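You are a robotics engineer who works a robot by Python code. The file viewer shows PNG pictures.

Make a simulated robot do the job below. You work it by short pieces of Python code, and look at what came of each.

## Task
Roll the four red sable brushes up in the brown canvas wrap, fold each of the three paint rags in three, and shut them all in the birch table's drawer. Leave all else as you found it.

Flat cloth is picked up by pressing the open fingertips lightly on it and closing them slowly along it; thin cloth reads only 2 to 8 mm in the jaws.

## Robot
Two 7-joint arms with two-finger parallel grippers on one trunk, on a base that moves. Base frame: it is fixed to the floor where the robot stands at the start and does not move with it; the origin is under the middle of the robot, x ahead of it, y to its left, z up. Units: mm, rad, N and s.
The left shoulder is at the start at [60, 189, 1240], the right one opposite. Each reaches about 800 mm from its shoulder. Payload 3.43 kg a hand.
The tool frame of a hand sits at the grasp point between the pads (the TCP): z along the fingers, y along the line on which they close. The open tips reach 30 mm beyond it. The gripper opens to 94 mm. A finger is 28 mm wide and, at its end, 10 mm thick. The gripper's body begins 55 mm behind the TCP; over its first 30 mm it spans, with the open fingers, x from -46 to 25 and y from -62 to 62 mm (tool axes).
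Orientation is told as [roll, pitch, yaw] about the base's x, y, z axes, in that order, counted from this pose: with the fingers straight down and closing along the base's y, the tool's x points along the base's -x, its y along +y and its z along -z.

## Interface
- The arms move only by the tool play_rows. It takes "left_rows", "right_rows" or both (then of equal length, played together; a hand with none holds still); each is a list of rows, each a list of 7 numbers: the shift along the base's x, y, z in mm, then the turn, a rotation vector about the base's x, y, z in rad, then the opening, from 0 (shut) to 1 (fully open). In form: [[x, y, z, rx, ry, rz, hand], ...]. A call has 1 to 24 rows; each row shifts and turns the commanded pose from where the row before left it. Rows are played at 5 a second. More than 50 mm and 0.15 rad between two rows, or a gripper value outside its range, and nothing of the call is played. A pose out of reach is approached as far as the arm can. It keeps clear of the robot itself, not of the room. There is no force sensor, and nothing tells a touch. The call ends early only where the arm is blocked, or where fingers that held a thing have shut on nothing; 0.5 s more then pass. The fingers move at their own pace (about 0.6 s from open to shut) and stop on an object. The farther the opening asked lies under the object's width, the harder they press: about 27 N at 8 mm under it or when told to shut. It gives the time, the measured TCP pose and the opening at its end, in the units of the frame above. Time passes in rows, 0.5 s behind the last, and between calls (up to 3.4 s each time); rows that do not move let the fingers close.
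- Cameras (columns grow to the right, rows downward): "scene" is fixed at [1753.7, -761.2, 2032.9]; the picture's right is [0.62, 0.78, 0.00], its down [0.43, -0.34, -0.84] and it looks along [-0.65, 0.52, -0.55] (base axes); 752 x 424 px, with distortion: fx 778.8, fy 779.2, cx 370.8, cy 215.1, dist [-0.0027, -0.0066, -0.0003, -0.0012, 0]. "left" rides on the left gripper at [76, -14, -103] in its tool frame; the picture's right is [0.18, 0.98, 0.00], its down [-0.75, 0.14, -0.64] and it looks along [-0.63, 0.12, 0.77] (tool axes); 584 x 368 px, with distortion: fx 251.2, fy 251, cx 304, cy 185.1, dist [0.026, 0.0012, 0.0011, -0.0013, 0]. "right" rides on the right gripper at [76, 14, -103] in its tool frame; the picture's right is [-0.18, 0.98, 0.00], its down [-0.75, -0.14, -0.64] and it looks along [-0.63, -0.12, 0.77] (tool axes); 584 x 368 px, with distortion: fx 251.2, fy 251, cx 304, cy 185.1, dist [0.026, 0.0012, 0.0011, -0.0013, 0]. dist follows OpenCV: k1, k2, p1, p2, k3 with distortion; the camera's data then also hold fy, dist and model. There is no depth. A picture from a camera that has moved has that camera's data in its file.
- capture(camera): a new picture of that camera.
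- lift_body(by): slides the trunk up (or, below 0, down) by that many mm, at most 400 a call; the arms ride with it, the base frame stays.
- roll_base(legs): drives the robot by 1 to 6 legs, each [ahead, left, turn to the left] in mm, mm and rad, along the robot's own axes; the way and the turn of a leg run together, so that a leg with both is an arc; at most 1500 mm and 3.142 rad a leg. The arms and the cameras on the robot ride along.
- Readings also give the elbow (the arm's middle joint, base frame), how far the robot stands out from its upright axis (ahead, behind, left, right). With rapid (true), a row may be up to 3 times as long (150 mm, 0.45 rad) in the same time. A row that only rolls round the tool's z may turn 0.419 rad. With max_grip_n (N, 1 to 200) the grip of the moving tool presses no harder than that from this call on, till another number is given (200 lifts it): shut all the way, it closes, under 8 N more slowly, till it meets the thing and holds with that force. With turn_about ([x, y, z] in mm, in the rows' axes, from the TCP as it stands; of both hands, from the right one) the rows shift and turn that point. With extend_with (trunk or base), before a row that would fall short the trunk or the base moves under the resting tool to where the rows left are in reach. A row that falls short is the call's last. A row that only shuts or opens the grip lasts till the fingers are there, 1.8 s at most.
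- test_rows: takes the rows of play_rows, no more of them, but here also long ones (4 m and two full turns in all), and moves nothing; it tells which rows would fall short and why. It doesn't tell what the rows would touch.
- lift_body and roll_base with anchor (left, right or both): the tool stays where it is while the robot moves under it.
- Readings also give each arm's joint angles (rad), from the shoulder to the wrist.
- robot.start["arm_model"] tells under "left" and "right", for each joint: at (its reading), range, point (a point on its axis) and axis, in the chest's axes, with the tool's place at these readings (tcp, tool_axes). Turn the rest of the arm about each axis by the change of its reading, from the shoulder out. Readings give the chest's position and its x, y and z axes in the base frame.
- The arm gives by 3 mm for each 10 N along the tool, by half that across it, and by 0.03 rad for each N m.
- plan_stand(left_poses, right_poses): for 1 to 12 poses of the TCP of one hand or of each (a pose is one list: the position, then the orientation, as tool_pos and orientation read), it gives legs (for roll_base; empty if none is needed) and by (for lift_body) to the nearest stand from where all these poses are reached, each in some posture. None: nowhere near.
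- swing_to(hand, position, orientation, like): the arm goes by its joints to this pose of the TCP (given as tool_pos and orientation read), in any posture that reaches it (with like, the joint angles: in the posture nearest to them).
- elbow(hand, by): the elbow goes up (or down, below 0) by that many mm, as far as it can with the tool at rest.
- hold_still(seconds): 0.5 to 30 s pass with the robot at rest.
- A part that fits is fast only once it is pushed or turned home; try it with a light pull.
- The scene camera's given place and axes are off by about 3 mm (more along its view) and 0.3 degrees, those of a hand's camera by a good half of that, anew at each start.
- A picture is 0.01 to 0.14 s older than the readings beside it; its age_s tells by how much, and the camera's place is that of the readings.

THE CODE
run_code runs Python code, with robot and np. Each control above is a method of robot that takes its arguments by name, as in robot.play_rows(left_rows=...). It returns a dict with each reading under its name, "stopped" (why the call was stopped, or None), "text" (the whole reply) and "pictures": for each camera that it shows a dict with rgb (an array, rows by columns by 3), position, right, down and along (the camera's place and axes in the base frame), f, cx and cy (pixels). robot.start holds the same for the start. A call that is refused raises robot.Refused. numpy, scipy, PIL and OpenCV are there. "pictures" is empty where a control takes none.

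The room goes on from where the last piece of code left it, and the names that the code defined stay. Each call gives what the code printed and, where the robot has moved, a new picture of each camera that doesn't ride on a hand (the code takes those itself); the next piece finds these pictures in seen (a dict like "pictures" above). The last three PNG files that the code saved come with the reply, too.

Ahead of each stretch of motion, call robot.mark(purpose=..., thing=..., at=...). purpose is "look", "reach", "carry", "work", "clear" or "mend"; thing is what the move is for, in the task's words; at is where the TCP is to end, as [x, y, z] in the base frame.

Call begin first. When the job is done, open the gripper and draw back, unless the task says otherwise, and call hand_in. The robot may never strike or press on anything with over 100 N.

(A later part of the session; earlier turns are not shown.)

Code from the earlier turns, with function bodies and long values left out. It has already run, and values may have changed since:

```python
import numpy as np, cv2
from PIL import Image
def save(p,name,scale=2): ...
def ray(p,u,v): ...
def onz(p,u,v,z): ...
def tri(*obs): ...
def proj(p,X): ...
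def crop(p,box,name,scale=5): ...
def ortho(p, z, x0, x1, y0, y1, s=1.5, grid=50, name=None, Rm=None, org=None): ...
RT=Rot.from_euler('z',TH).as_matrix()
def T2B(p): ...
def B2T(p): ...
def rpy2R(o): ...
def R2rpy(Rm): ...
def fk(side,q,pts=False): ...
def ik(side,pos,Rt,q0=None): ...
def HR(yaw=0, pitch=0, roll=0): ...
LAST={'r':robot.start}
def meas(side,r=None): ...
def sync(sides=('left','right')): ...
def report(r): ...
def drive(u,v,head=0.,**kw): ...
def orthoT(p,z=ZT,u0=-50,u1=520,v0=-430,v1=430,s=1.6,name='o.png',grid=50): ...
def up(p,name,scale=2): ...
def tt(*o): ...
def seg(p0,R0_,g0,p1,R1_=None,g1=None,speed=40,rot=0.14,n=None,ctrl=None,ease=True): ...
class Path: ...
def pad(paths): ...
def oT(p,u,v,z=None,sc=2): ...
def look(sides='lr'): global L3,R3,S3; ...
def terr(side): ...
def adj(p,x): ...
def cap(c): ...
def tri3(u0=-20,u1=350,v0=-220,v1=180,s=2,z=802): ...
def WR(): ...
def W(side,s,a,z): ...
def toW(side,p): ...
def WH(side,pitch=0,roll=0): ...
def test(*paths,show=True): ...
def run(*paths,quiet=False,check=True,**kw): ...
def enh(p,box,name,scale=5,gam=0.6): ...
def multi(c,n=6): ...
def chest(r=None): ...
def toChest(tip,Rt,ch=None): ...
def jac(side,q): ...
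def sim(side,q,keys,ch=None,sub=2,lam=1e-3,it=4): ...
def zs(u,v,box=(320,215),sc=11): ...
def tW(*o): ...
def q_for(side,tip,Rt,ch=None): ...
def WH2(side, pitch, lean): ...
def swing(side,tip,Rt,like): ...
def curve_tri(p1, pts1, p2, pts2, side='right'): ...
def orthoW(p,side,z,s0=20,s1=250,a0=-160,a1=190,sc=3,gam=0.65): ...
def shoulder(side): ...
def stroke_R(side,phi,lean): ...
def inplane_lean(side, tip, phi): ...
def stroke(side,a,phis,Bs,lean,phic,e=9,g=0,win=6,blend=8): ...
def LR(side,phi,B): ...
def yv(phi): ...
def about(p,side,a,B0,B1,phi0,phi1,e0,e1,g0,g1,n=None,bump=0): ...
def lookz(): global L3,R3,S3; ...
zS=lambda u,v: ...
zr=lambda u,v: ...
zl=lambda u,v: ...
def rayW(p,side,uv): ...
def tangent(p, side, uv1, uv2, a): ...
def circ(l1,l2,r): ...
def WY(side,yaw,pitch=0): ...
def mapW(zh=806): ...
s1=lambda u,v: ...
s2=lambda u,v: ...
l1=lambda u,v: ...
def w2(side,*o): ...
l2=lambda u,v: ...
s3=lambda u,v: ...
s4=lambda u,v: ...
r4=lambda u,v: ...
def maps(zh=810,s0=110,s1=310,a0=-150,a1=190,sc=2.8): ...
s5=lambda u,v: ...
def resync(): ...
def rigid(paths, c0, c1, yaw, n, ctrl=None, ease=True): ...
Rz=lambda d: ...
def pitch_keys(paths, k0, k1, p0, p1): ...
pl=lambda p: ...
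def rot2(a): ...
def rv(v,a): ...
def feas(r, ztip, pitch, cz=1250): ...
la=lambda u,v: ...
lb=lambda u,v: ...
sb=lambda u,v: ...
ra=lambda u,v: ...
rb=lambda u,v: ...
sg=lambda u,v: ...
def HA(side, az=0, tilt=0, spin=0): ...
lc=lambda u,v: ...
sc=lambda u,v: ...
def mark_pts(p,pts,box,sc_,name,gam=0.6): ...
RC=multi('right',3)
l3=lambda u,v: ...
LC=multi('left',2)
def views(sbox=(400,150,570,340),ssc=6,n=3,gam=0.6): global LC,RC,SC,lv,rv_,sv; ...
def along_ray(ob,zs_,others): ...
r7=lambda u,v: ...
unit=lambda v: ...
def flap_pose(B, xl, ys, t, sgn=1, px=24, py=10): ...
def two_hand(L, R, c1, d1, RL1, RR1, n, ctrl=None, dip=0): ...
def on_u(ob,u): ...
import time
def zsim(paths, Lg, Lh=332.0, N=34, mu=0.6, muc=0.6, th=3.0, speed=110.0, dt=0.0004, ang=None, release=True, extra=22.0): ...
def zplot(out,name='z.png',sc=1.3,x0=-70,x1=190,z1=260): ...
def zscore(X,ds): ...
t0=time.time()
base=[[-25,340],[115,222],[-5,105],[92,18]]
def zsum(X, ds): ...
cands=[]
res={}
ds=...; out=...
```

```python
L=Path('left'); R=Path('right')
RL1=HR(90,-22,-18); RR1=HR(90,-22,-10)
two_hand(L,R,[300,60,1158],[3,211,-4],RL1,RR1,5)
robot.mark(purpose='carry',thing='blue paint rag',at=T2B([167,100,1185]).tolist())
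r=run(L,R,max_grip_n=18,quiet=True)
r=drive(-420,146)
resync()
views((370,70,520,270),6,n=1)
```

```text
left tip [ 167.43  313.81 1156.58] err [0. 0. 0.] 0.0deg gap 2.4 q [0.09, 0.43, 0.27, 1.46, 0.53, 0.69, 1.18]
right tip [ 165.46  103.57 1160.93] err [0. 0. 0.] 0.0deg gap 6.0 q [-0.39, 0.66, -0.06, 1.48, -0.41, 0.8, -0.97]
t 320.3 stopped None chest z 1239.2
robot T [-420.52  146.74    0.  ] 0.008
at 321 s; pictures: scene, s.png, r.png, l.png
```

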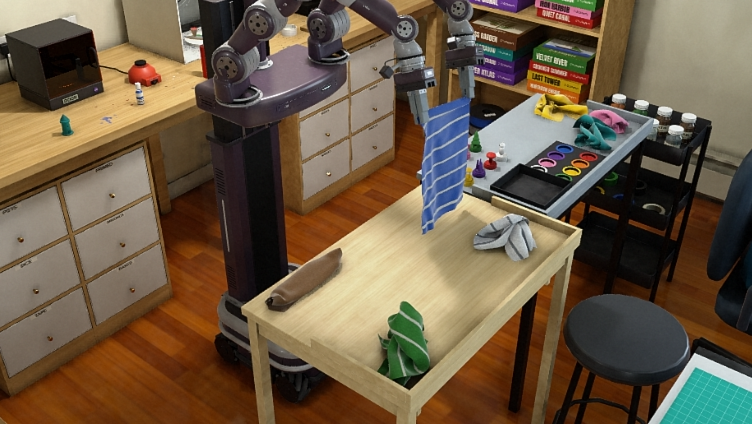

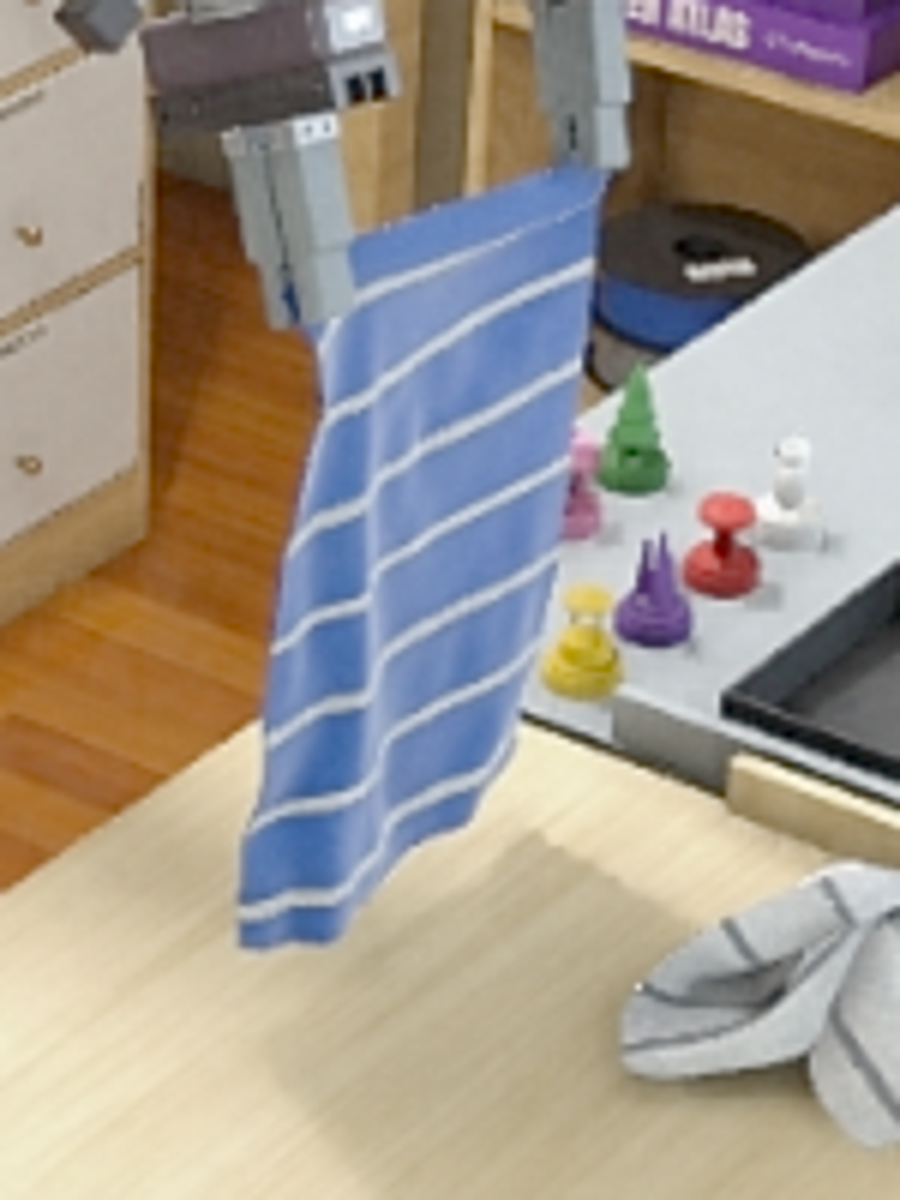

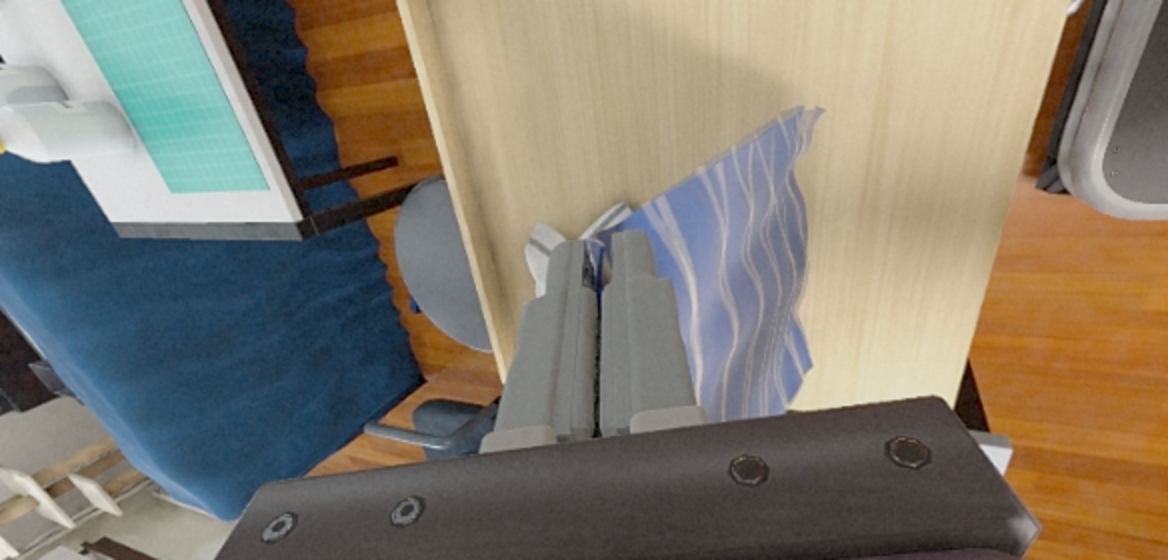

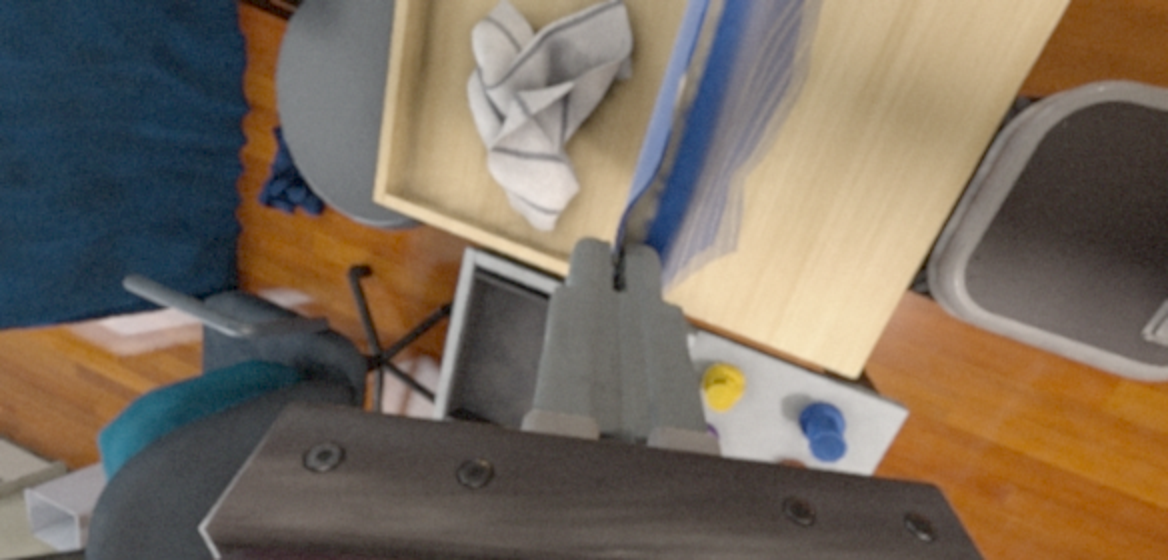

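```python
LW1=LC
L=Path('left'); R=Path('right')
ZC=801.5
def zleg(L,R,pts,v,d,RL1,RR1,ns):
    for (u,h),n in zip(pts,ns):
        for P,sg,Rm in ((L,1,RL1),(R,-1,RR1)): P.to(np.array([u,v,ZC+h])+sg*np.array(d)/2,Rm,n=n,ease=False)
dd=[3,211,-4]
zleg(L,R,[(170,341)],208,dd,RL1,RR1,[2])
RL1=HR(90,-14,-18); RR1=HR(90,-14,-10)
zleg(L,R,[(19,258)],208,dd,RL1,RR1,[12])
for s,P in (('left',L),('right',R)):
    print(s); print(np.round(sim(s,LAST['r'][s+'_joint angles'],P.k)[[0,6,-1]],2))
robot.mark(purpose='work',thing='blue paint rag',at=T2B([19,103,1090]).tolist())
r=run(L,R,max_grip_n=18)
views((350,90,500,260),7,n=1)
```

```text
left
[[0.1  0.45 0.28 1.44 0.55 0.68 1.16 0.  ]
 [0.11 0.32 0.4  1.64 0.65 0.57 0.99 0.  ]
 [0.14 0.16 0.59 1.86 0.83 0.47 0.72 0.  ]]
right
[[-0.39  0.68 -0.05  1.47 -0.42  0.79 -0.95  0.  ]
 [-0.43  0.57  0.04  1.7  -0.48  0.67 -0.81  0.  ]
 [-0.52  0.45  0.16  1.94 -0.56  0.53 -0.59  0.  ]]
left tip [  20.42  312.93 1059.14] err [-0.08 -0.57  1.64] 0.1deg gap 2.2 q [0.14, 0.15, 0.59, 1.86, 0.83, 0.47, 0.73]
right tip [  16.85  102.21 1063.25] err [-0.65 -0.29  1.75] 0.3deg gap 6.0 q [-0.52, 0.43, 0.18, 1.94, -0.56, 0.52, -0.58]
t 325.2 stopped None chest z 1239.2
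at 325 s; pictures: scene, s.png, r.png, l.png
```

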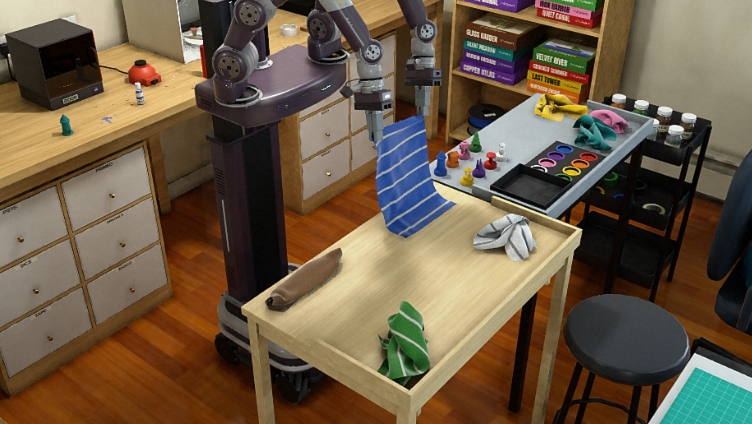

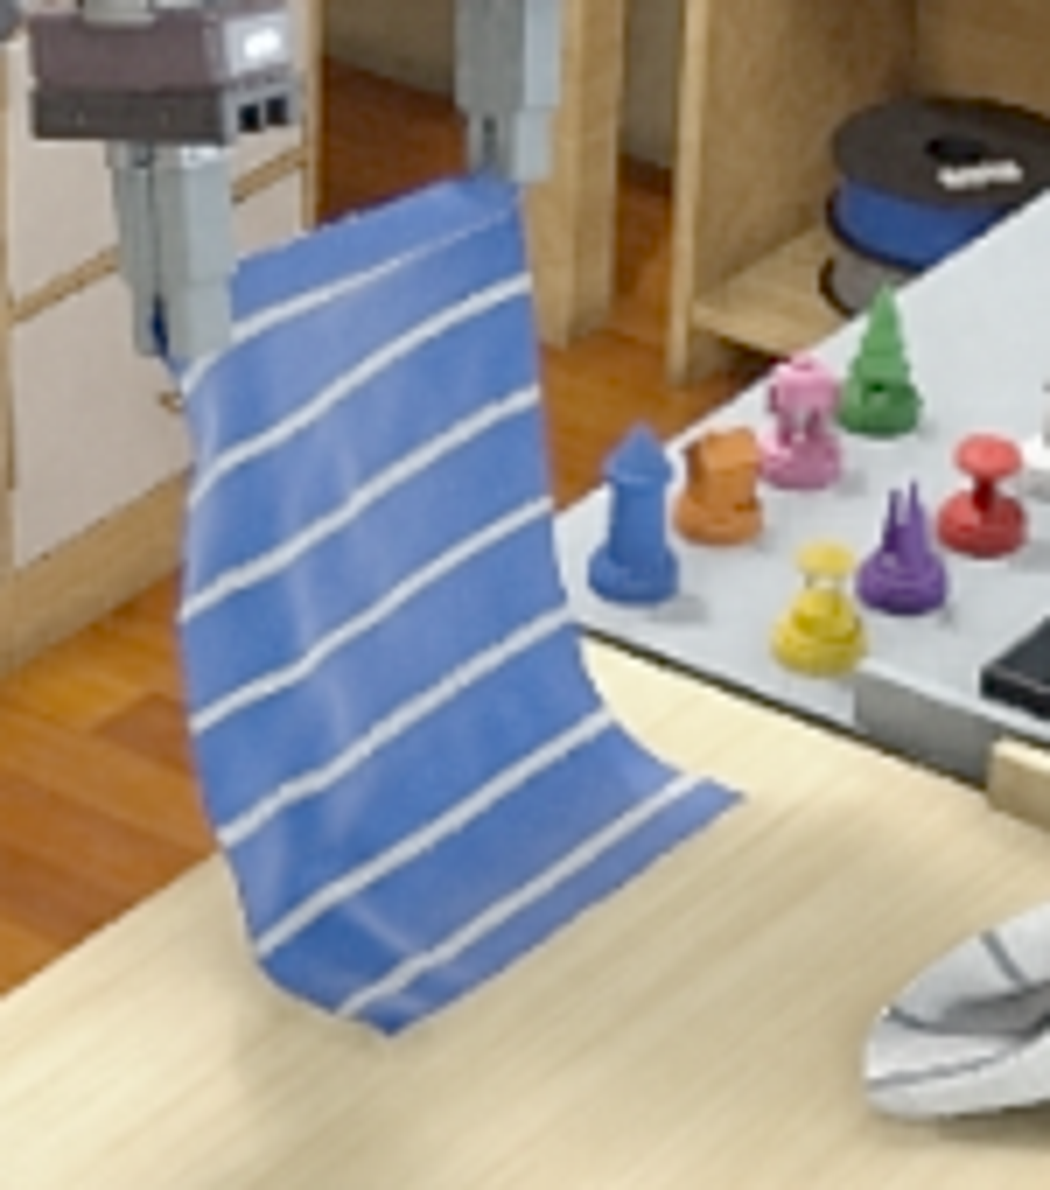

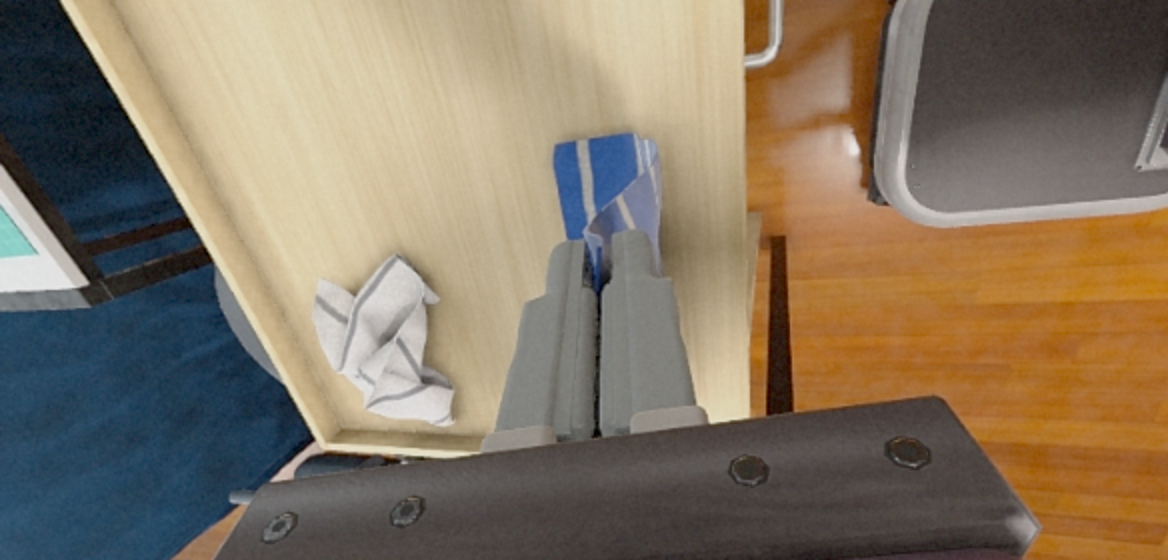

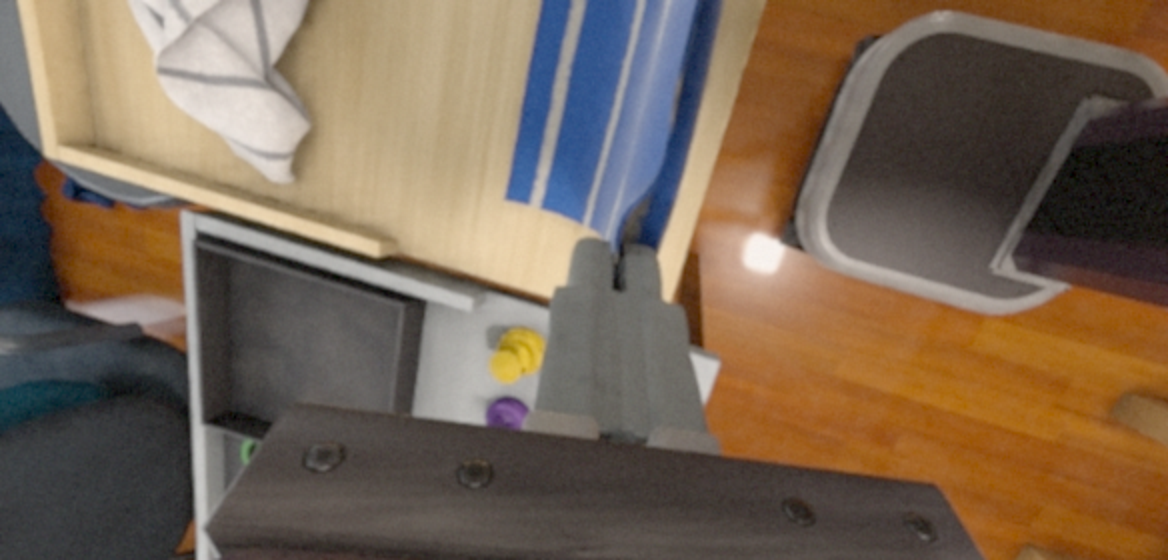

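```python
RW1=RC; LW2=LC
print('BR',B2T(onz(*sv(390,1035),803)),B2T(onz(*rv_(555,145),803)))
print('BL',B2T(onz(*sv(745,797),803)),B2T(onz(*lv(507,198),806)))
def on_v(ob,v):
    o,d=ray(*ob); o=B2T(o); d=RT.T@d; return o+d*(v-o[1])/d[1]
print('right edge',[tuple(np.round(on_v(sv(*p),86)[[0,2]]-[0,801])) for p in [(185,385),(190,500),(182,618),(195,730),(222,843),(258,952),(340,1014),(390,1035)]])
print('left edge',[tuple(np.round(on_v(sv(*p),328)[[0,2]]-[0,801])) for p in [(518,207),(528,280),(538,393),(550,505),(570,610),(610,715),(700,775),(745,797)]])
print('stripe7',tt(sv(340,1014),rv_(581,141)),'stripe6',tt(sv(258,952),rv_(636,134)))
out,ds=zsim([[[-20,341],[131,258]]]*4,[14,20,26,32],ang=[20,14],speed=70,release=False)
for m in range(4):
    X=out[-1,m][::-1]; s=np.arange(len(X))*ds; print([ (round(150-np.interp(a,s,X[:,0])),round(np.interp(a,s,X[:,1]))) for a in (222,172,122,72,22,0)])
```

```text
BR [135.35  88.86 803.  ] [130.74  89.93 803.  ]
BL [146.72 324.93 803.  ] [147.22 321.99 806.  ]
right edge [(np.float64(34.0), np.float64(260.0)), (np.float64(36.0), np.float64(211.0)), (np.float64(32.0), np.float64(157.0)), (np.float64(39.0), np.float64(108.0)), (np.float64(52.0), np.float64(61.0)), (np.float64(71.0), np.float64(16.0)), (np.float64(113.0), np.float64(4.0)), (np.float64(137.0), np.float64(4.0))]
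left edge [(np.float64(17.0), np.float64(238.0)), (np.float64(23.0), np.float64(206.0)), (np.float64(30.0), np.float64(156.0)), (np.float64(39.0), np.float64(105.0)), (np.float64(51.0), np.float64(58.0)), (np.float64(74.0), np.float64(14.0)), (np.float64(122.0), np.float64(2.0)), (np.float64(145.0), np.float64(-0.0))]
stripe7 (array([109.7 ,  89.66, 801.68]), [0.1, 0.1]) stripe6 (array([ 65.27,  90.13, 812.12]), [2.0, 2.0])
[(39, 146), (52, 96), (69, 49), (100, 9), (148, 4), (151, 1)]
[(36, 145), (46, 95), (61, 47), (92, 8), (141, 1), (163, 1)]
[(34, 145), (43, 95), (57, 46), (88, 8), (137, 1), (160, 1)]
[(32, 145), (40, 94), (54, 46), (86, 9), (135, 1), (157, 1)]
at 325 s; pictures: none, as the robot has not moved
```

```python
obs=np.array([[31,156],[39,106],[52,60],[71,14],[116,2],[140,1]])
for mu_ in (0.15,0.25,0.35):
    out,ds=zsim([[[-20,341],[131,259]]]*4,[14,20,26,32],mu=mu_,ang=[20,14],speed=70,release=False)
    for m in range(4):
        X=out[-1,m][::-1]; s=np.arange(len(X))*ds; P=np.array([(150-np.interp(a,s,X[:,0]),np.interp(a,s,X[:,1])) for a in (222,172,122,72,22,0)]); print(mu_,m,np.round(P).tolist())
```

```text
0.15 0 [[30.0, 146.0], [37.0, 95.0], [47.0, 46.0], [74.0, 6.0], [87.0, 1.0], [65.0, 1.0]]
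0.15 1 [[35.0, 147.0], [46.0, 97.0], [66.0, 51.0], [88.0, 9.0], [41.0, 1.0], [19.0, 1.0]]
0.15 2 [[36.0, 147.0], [48.0, 98.0], [67.0, 51.0], [63.0, 6.0], [14.0, 1.0], [-8.0, 1.0]]
0.15 3 [[37.0, 147.0], [49.0, 98.0], [63.0, 50.0], [47.0, 6.0], [-2.0, 1.0], [-24.0, 1.0]]
0.25 0 [[33.0, 146.0], [41.0, 96.0], [54.0, 47.0], [81.0, 5.0], [130.0, 2.0], [112.0, 1.0]]
0.25 1 [[36.0, 147.0], [48.0, 97.0], [66.0, 50.0], [106.0, 22.0], [133.0, 2.0], [112.0, 1.0]]
0.25 2 [[41.0, 148.0], [57.0, 100.0], [85.0, 58.0], [123.0, 27.0], [97.0, 1.0], [75.0, 1.0]]
0.25 3 [[45.0, 149.0], [64.0, 102.0], [94.0, 62.0], [118.0, 20.0], [78.0, 1.0], [56.0, 1.0]]
0.35 0 [[35.0, 146.0], [45.0, 96.0], [60.0, 48.0], [89.0, 8.0], [138.0, 3.0], [120.0, 1.0]]
0.35 1 [[33.0, 146.0], [41.0, 96.0], [53.0, 47.0], [82.0, 7.0], [131.0, 1.0], [153.0, 1.0]]
0.35 2 [[32.0, 146.0], [40.0, 95.0], [52.0, 46.0], [82.0, 8.0], [131.0, 1.0], [154.0, 1.0]]
0.35 3 [[31.0, 146.0], [38.0, 95.0], [51.0, 47.0], [83.0, 9.0], [132.0, 1.0], [154.0, 1.0]]
at 325 s; pictures: none, as the robot has not moved
```

```python
cands=[[[-20,332],[131,259],p2,[100,18]] for p2 in ([-25,130],[-15,125],[-5,120],[-25,120],[-10,135])]
res={}
for Lg_,mu_ in ((20,.4),(26,.4),(32,.4),(26,.7)):
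    out,ds=zsim(cands,Lg_,Lh=323,extra=30,mu=mu_,ang=[20,14,10,25],speed=70)
    res[Lg_,mu_]=[zsum(out[-1,m],ds) for m in range(len(cands))]
    X=out[0,0][::-1]; s=np.arange(len(X))*ds; print(Lg_,mu_,[(round(150-np.interp(a,s,X[:,0])),round(np.interp(a,s,X[:,1]))) for a in (222,172,122,72,22,0)])
    if Lg_==26 and mu_==.4: zplot(out)
for m,c in enumerate(cands):
    print(c[2]); 
    for k in res: a=res[k][m]; print('    ',k,np.round(150-a[:4]),np.round(a[4:]))
```

```text
20 0.4 [(34, 155), (43, 105), (57, 56), (82, 13), (129, 1), (151, 1)]
26 0.4 [(33, 155), (42, 105), (56, 56), (82, 14), (130, 1), (152, 1)]
32 0.4 [(33, 155), (41, 105), (54, 56), (81, 14), (129, 1), (151, 1)]
26 0.7 [(36, 156), (46, 105), (61, 57), (89, 15), (136, 1), (158, 1)]
[-25, 130]
     (20, 0.4) [150.  42. 149.  18.] [108. 109. 136.]
     (26, 0.4) [151.  42. 141.  23.] [114. 110. 128.]
     (32, 0.4) [151.  31. 128.  24.] [125. 114. 113.]
     (26, 0.7) [158.  41. 140.  20.] [117. 106. 129.]
[-15, 125]
     (20, 0.4) [150.  33. 139.  18.] [117. 109. 126.]
     (26, 0.4) [151.  34. 138.  24.] [118. 112. 122.]
     (32, 0.4) [151.  23. 119.  24.] [134. 113. 105.]
     (26, 0.7) [158.  32. 129.  17.] [127. 104. 121.]
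[-5, 120]
     (20, 0.4) [150.  33. 139.  18.] [117. 109. 126.]
     (26, 0.4) [151.  25. 128.  20.] [127. 110. 116.]
     (32, 0.4) [151.  16. 113.  26.] [141. 115.  96.]
     (26, 0.7) [158.  31. 128.  23.] [132. 110. 111.]
[-25, 120]
     (20, 0.4) [150.  33. 139.  18.] [117. 109. 126.]
     (26, 0.4) [151.  35. 136.  17.] [117. 107. 128.]
     (32, 0.4) [151.  31. 126.  24.] [126. 113. 113.]
     (26, 0.7) [158.  41. 143.  25.] [117. 108. 127.]
[-10, 135]
     (20, 0.4) [150.  33. 139.  18.] [117. 109. 126.]
     (26, 0.4) [151.  34. 136.  24.] [120. 113. 119.]
     (32, 0.4) [151.  18. 117.  30.] [140. 117.  95.]
     (26, 0.7) [158.  31. 130.  20.] [127. 106. 119.]
at 325 s; pictures: z.png
```

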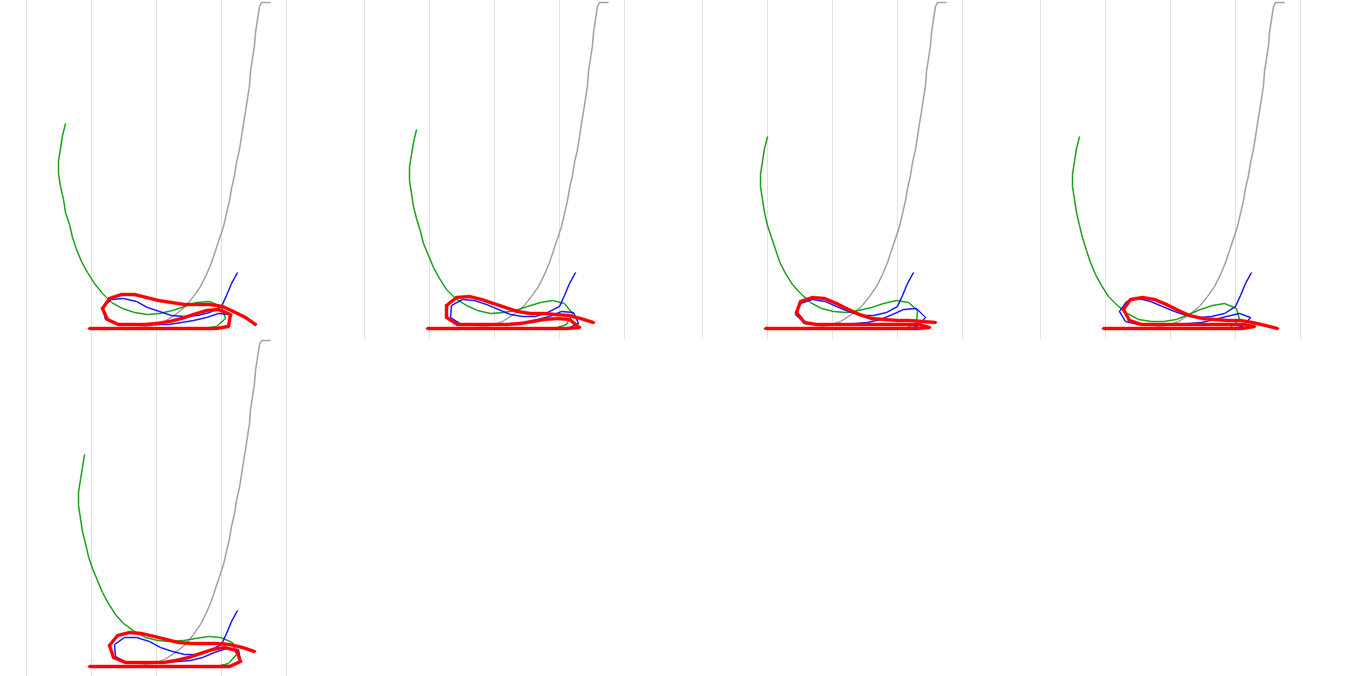

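```python
L=Path('left'); R=Path('right')
RL1=HR(90,-10,-16); RR1=HR(90,-10,-10)
zleg(L,R,[(160,127)],208,[6,211,-4],RL1,RR1,[13])
robot.mark(purpose='work',thing='blue paint rag',at=T2B([160,103,958]).tolist())
r=run(L,R,max_grip_n=18)
views((365,130,505,260),8,n=1)
```

```text
left tip [163.35 311.93 928.21] err [ 0.35 -1.57  1.71] 0.1deg gap 2.2 q [0.07, 0.93, 0.35, 1.21, 0.56, 0.56, 1.05]
right tip [156.07 101.94 931.65] err [-0.93 -0.56  1.15] 0.4deg gap 6.0 q [-0.36, 1.1, 0.06, 1.26, -0.37, 0.65, -0.93]
t 328.4 stopped None chest z 1239.2
at 328 s; pictures: scene, s.png, r.png, l.png
```

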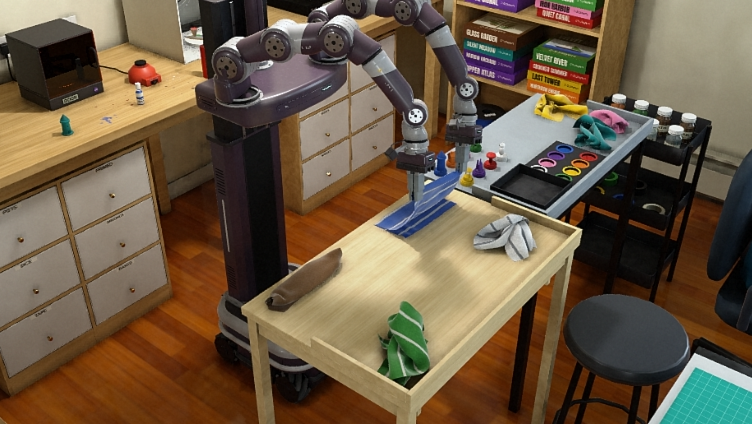

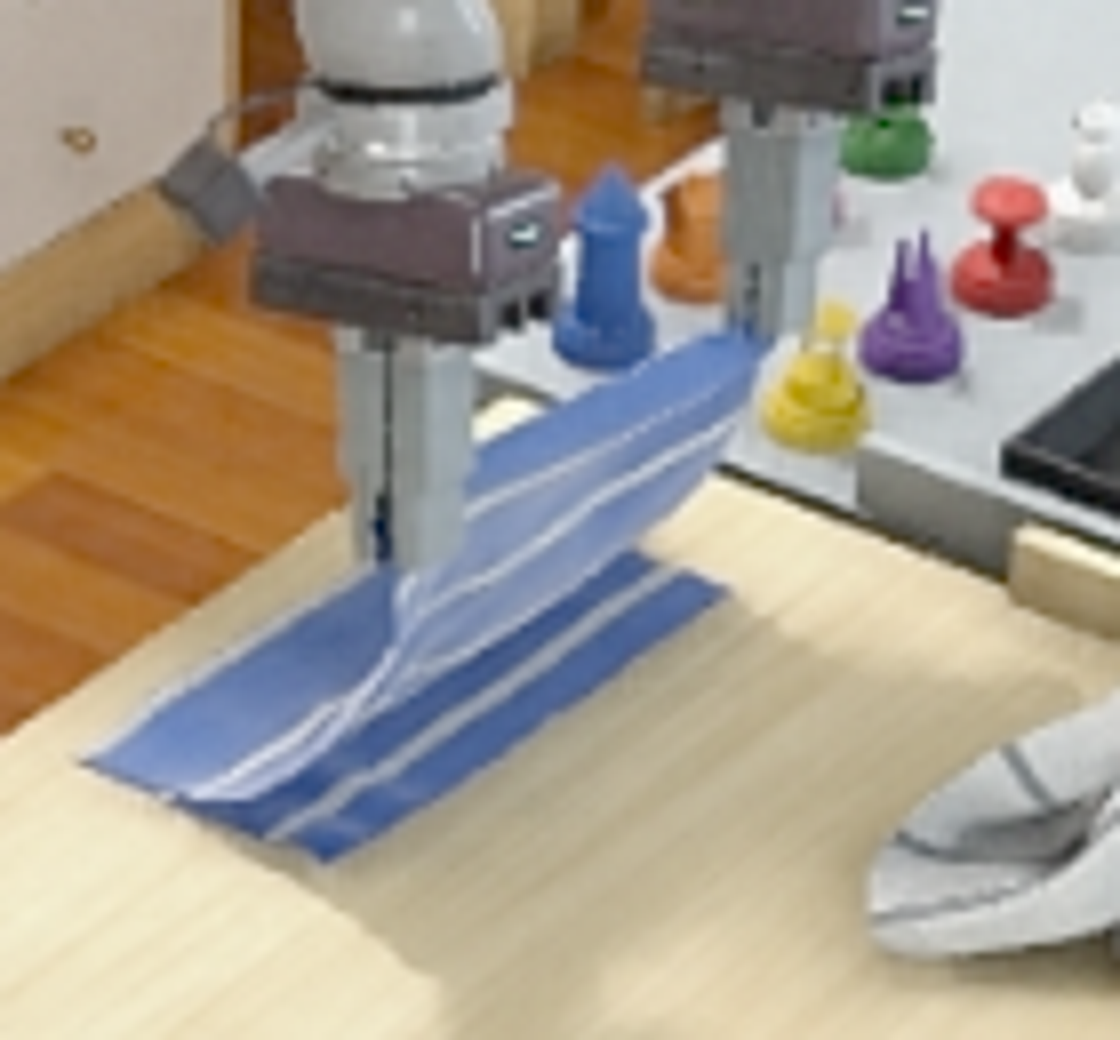

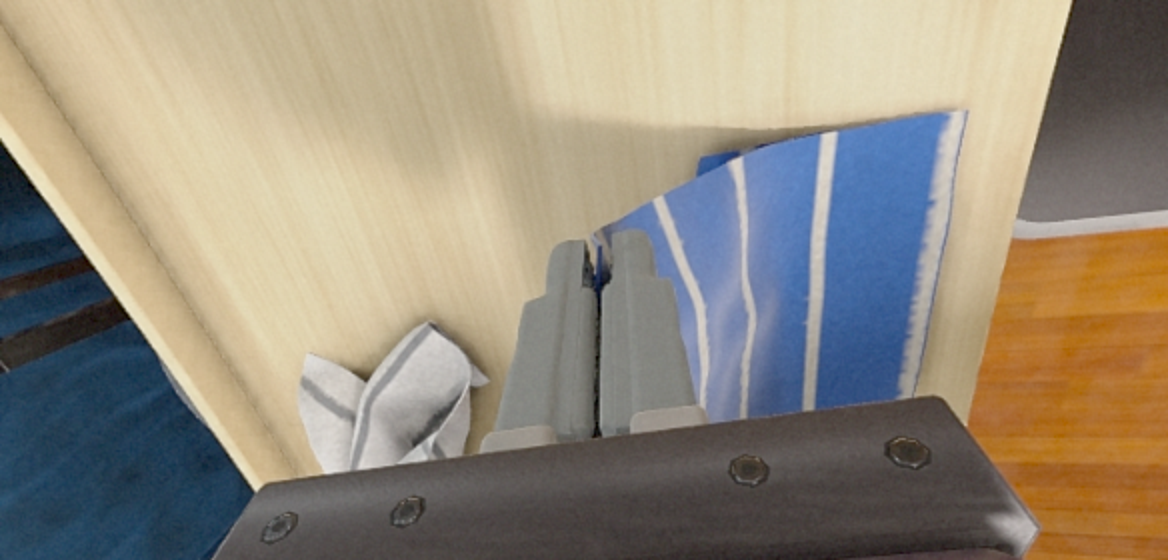

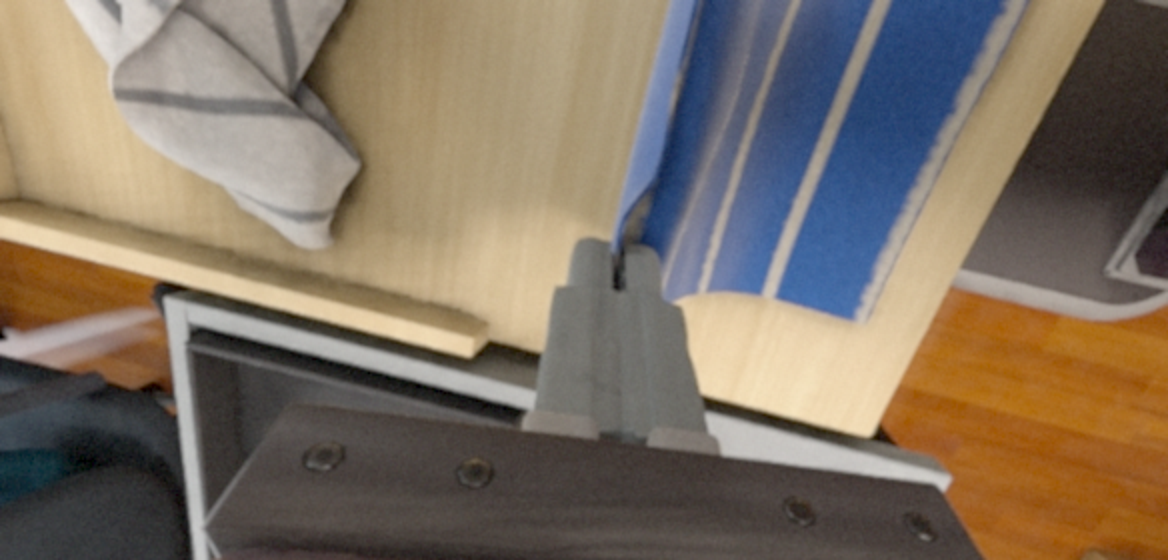

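```python
print('fold1 R',B2T(onz(*rv_(968,111),805)),B2T(onz(*sv(82,765),805)),'L',B2T(onz(*lv(868,322),808)))
print('bottom',B2T(onz(*sv(325,863),803)),B2T(onz(*sv(727,594),803)))
print('stripe4 R',B2T(onz(*rv_(830,132),806)),'L',B2T(onz(*lv(768,297),809)))
def on_v(ob,v):
    o,d=ray(*ob); o=B2T(o); d=RT.T@d; return o+d*(v-o[1])/d[1]
print('s3,s2',tt(rv_(733,160),sv(300,785)), on_v(rv_(733,160),88),on_v(rv_(657,199),88))
cands=[[[-20,332],[131,259],[-10,127],p3,[108,14]] for p3 in ([45,70],[35,60],[25,55],[10,70],[0,90])]
res={}
for Lg_,mu_ in ((14,.4),(18,.4),(22,.4)):
    out,ds=zsim(cands,Lg_,Lh=323,extra=30,mu=mu_,ang=[20,14,10,15,25],speed=70)
    res[Lg_,mu_]=[zsum(out[-1,m],ds) for m in range(len(cands))]
for m,c in enumerate(cands):
    print(c[3]); 
    for k in res: a=res[k][m]; print('    ',k,np.round(150-a[:4]),np.round(a[4:]))
```

```text
fold1 R [ 20.63  87.62 805.  ] [ 32.64  81.52 805.  ] L [ 32.63 325.43 808.  ]
bottom [135.17  88.65 803.  ] [146.61 322.11 803.  ]
stripe4 R [ 74.38  87.78 806.  ] L [ 86.62 325.44 809.  ]
s3,s2 (array([118.6 ,  92.08, 826.66]), [2.1, 2.1]) [117.12  88.   843.3 ] [142.29  88.   898.9 ]
[45, 70]
     (14, 0.4) [128.  29. 136.  10.] [117. 108. 127.]
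     (18, 0.4) [150.  32. 139.  13.] [117. 108. 127.]
     (22, 0.4) [151.  33. 137.  14.] [117. 108. 127.]
[35, 60]
     (14, 0.4) [127.  29. 136.  10.] [117. 108. 127.]
     (18, 0.4) [150.  32. 139.  12.] [117. 108. 127.]
     (22, 0.4) [151.  33. 137.  14.] [117. 108. 127.]
[25, 55]
     (14, 0.4) [126.  28. 135.  11.] [117. 108. 127.]
     (18, 0.4) [149.  31. 138.  12.] [117. 108. 127.]
     (22, 0.4) [151.  33. 137.  14.] [117. 108. 127.]
[10, 70]
     (14, 0.4) [125.  27. 134.  12.] [117. 109. 126.]
     (18, 0.4) [149.  31. 138.  12.] [117. 108. 127.]
     (22, 0.4) [151.  33. 136.  14.] [117. 107. 128.]
[0, 90]
     (14, 0.4) [125.  27. 134.  11.] [117. 109. 126.]
     (18, 0.4) [149.  32. 138.  12.] [117. 108. 127.]
     (22, 0.4) [151.  33. 135.  12.] [117. 107. 128.]
at 328 s; pictures: none, as the robot has not moved
```

```python
L=Path('left'); R=Path('right')
pts=[(154,108),(146,92),(128,85),(110,80),(92,72),(76,60),(64,46),(56,32),(52,22),(51,17)]
for i,(u,h) in enumerate(pts):
    f=(i+1)/len(pts); pt=-10-6*f
    zleg(L,R,[(u,h)],208,[6+7*f,211,-4+6*f],HR(90,pt,-16+4*f),HR(90,pt,-10),[1])
for s,P in (('left',L),('right',R)):
    print(s); print(np.round(sim(s,LAST['r'][s+'_joint angles'],P.k)[[0,5,-1]],2))
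robot.mark(purpose='work',thing='blue paint rag',at=T2B([45,103,848]).tolist())
r=run(L,R,max_grip_n=18)
views((345,150,485,260),8,n=2)
```

```text
left
[[0.08 0.96 0.38 1.2  0.61 0.51 0.99 0.  ]
 [0.08 0.7  0.87 1.23 1.13 0.28 0.43 0.  ]
 [0.06 0.63 1.24 0.96 1.39 0.23 0.18 0.  ]]
right
[[-0.37  1.13  0.09  1.26 -0.42  0.6  -0.87  0.  ]
 [-0.45  0.96  0.39  1.45 -0.94  0.32 -0.24  0.  ]
 [-0.49  0.91  0.71  1.27 -1.3   0.29  0.17  0.  ]]
left tip [ 57.49 312.41 821.48] err [-0.01 -1.09  1.98] 0.1deg gap 2.2 q [0.06, 0.62, 1.24, 0.96, 1.36, 0.22, 0.21]
right tip [ 42.7  101.28 819.02] err [-1.8  -1.22  1.52] 0.1deg gap 6.0 q [-0.49, 0.88, 0.76, 1.25, -1.31, 0.29, 0.17]
t 331.1 stopped None chest z 1239.3
at 331 s; pictures: scene, s.png, r.png, l.png
```

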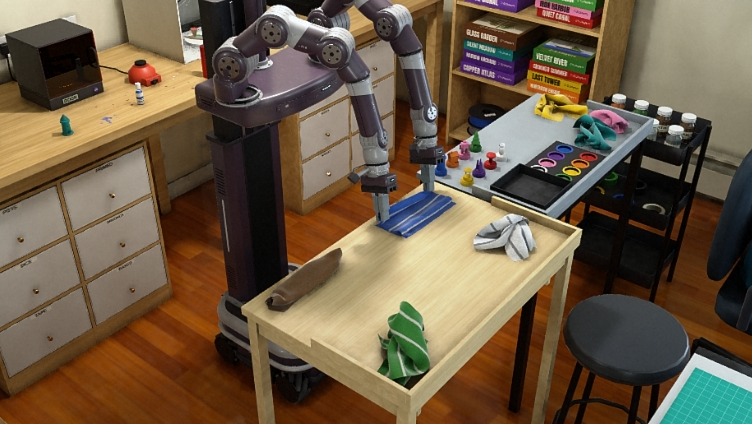

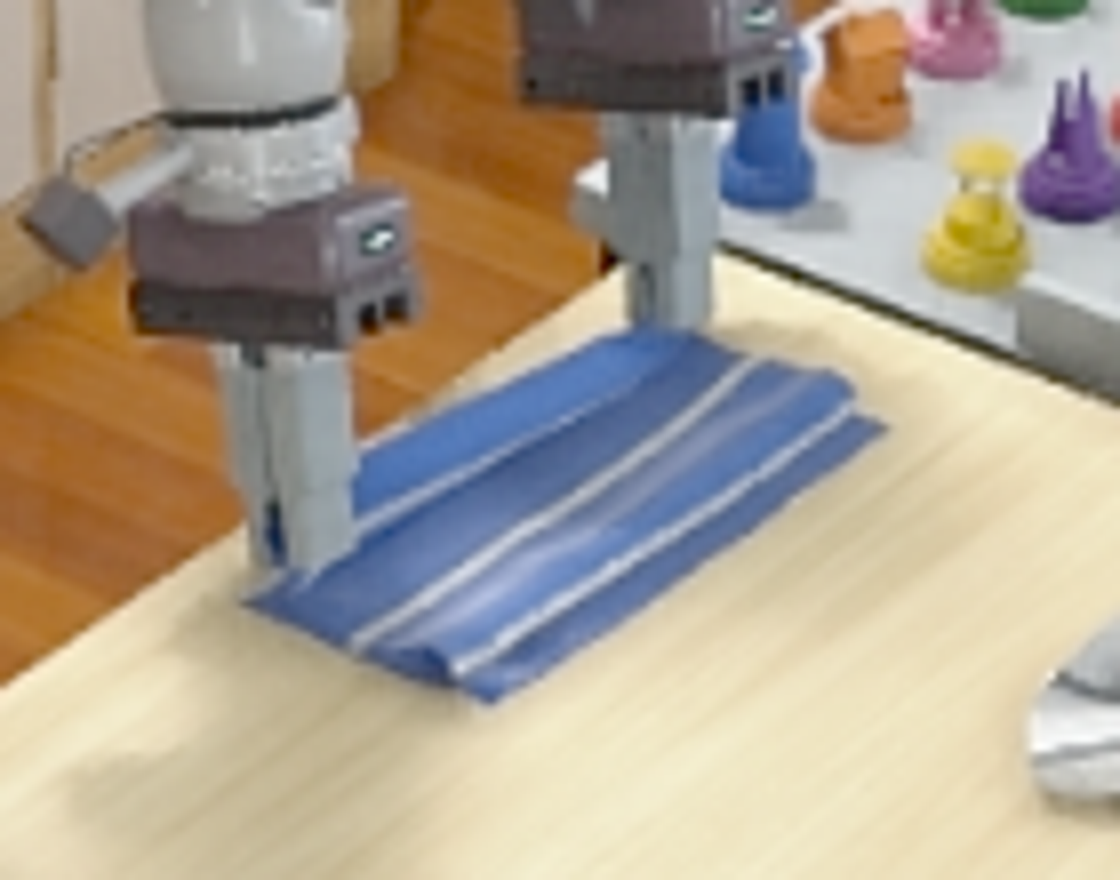

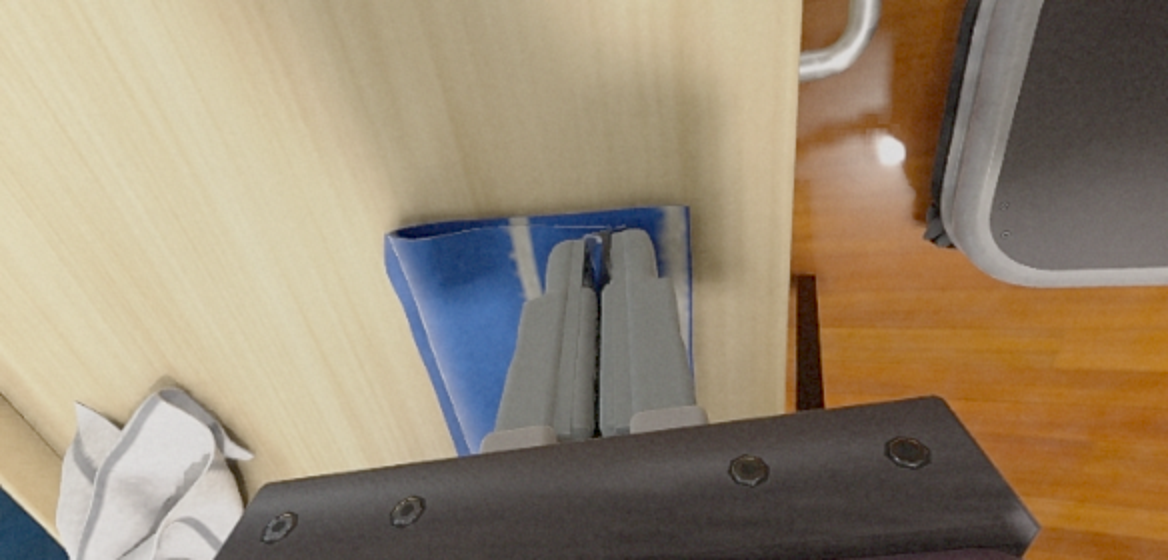

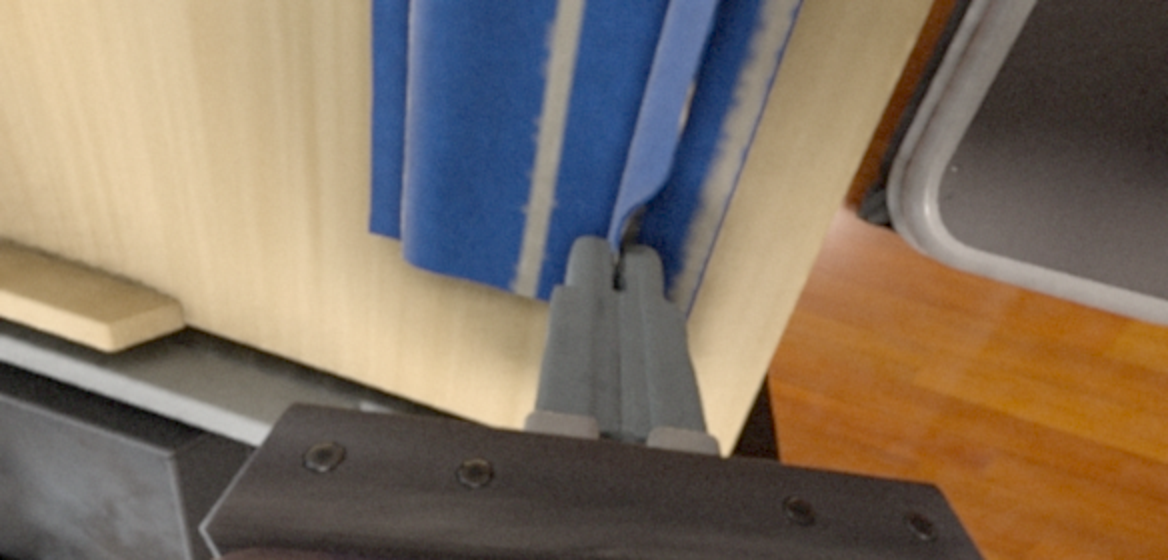

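```python
RH1=RC
L=Path('left'); R=Path('right')
for P in (L,R): P.by([12,0,0],n=3,ease=False)
r=run(L,R,max_grip_n=18,quiet=True)
views((345,150,485,260),8,n=2)
print('nose R',B2T(onz(*rv_(385,235),810)))
```

```text
nose R [138.77  88.05 810.  ]
at 332 s; pictures: scene, s.png, r.png, l.png
```

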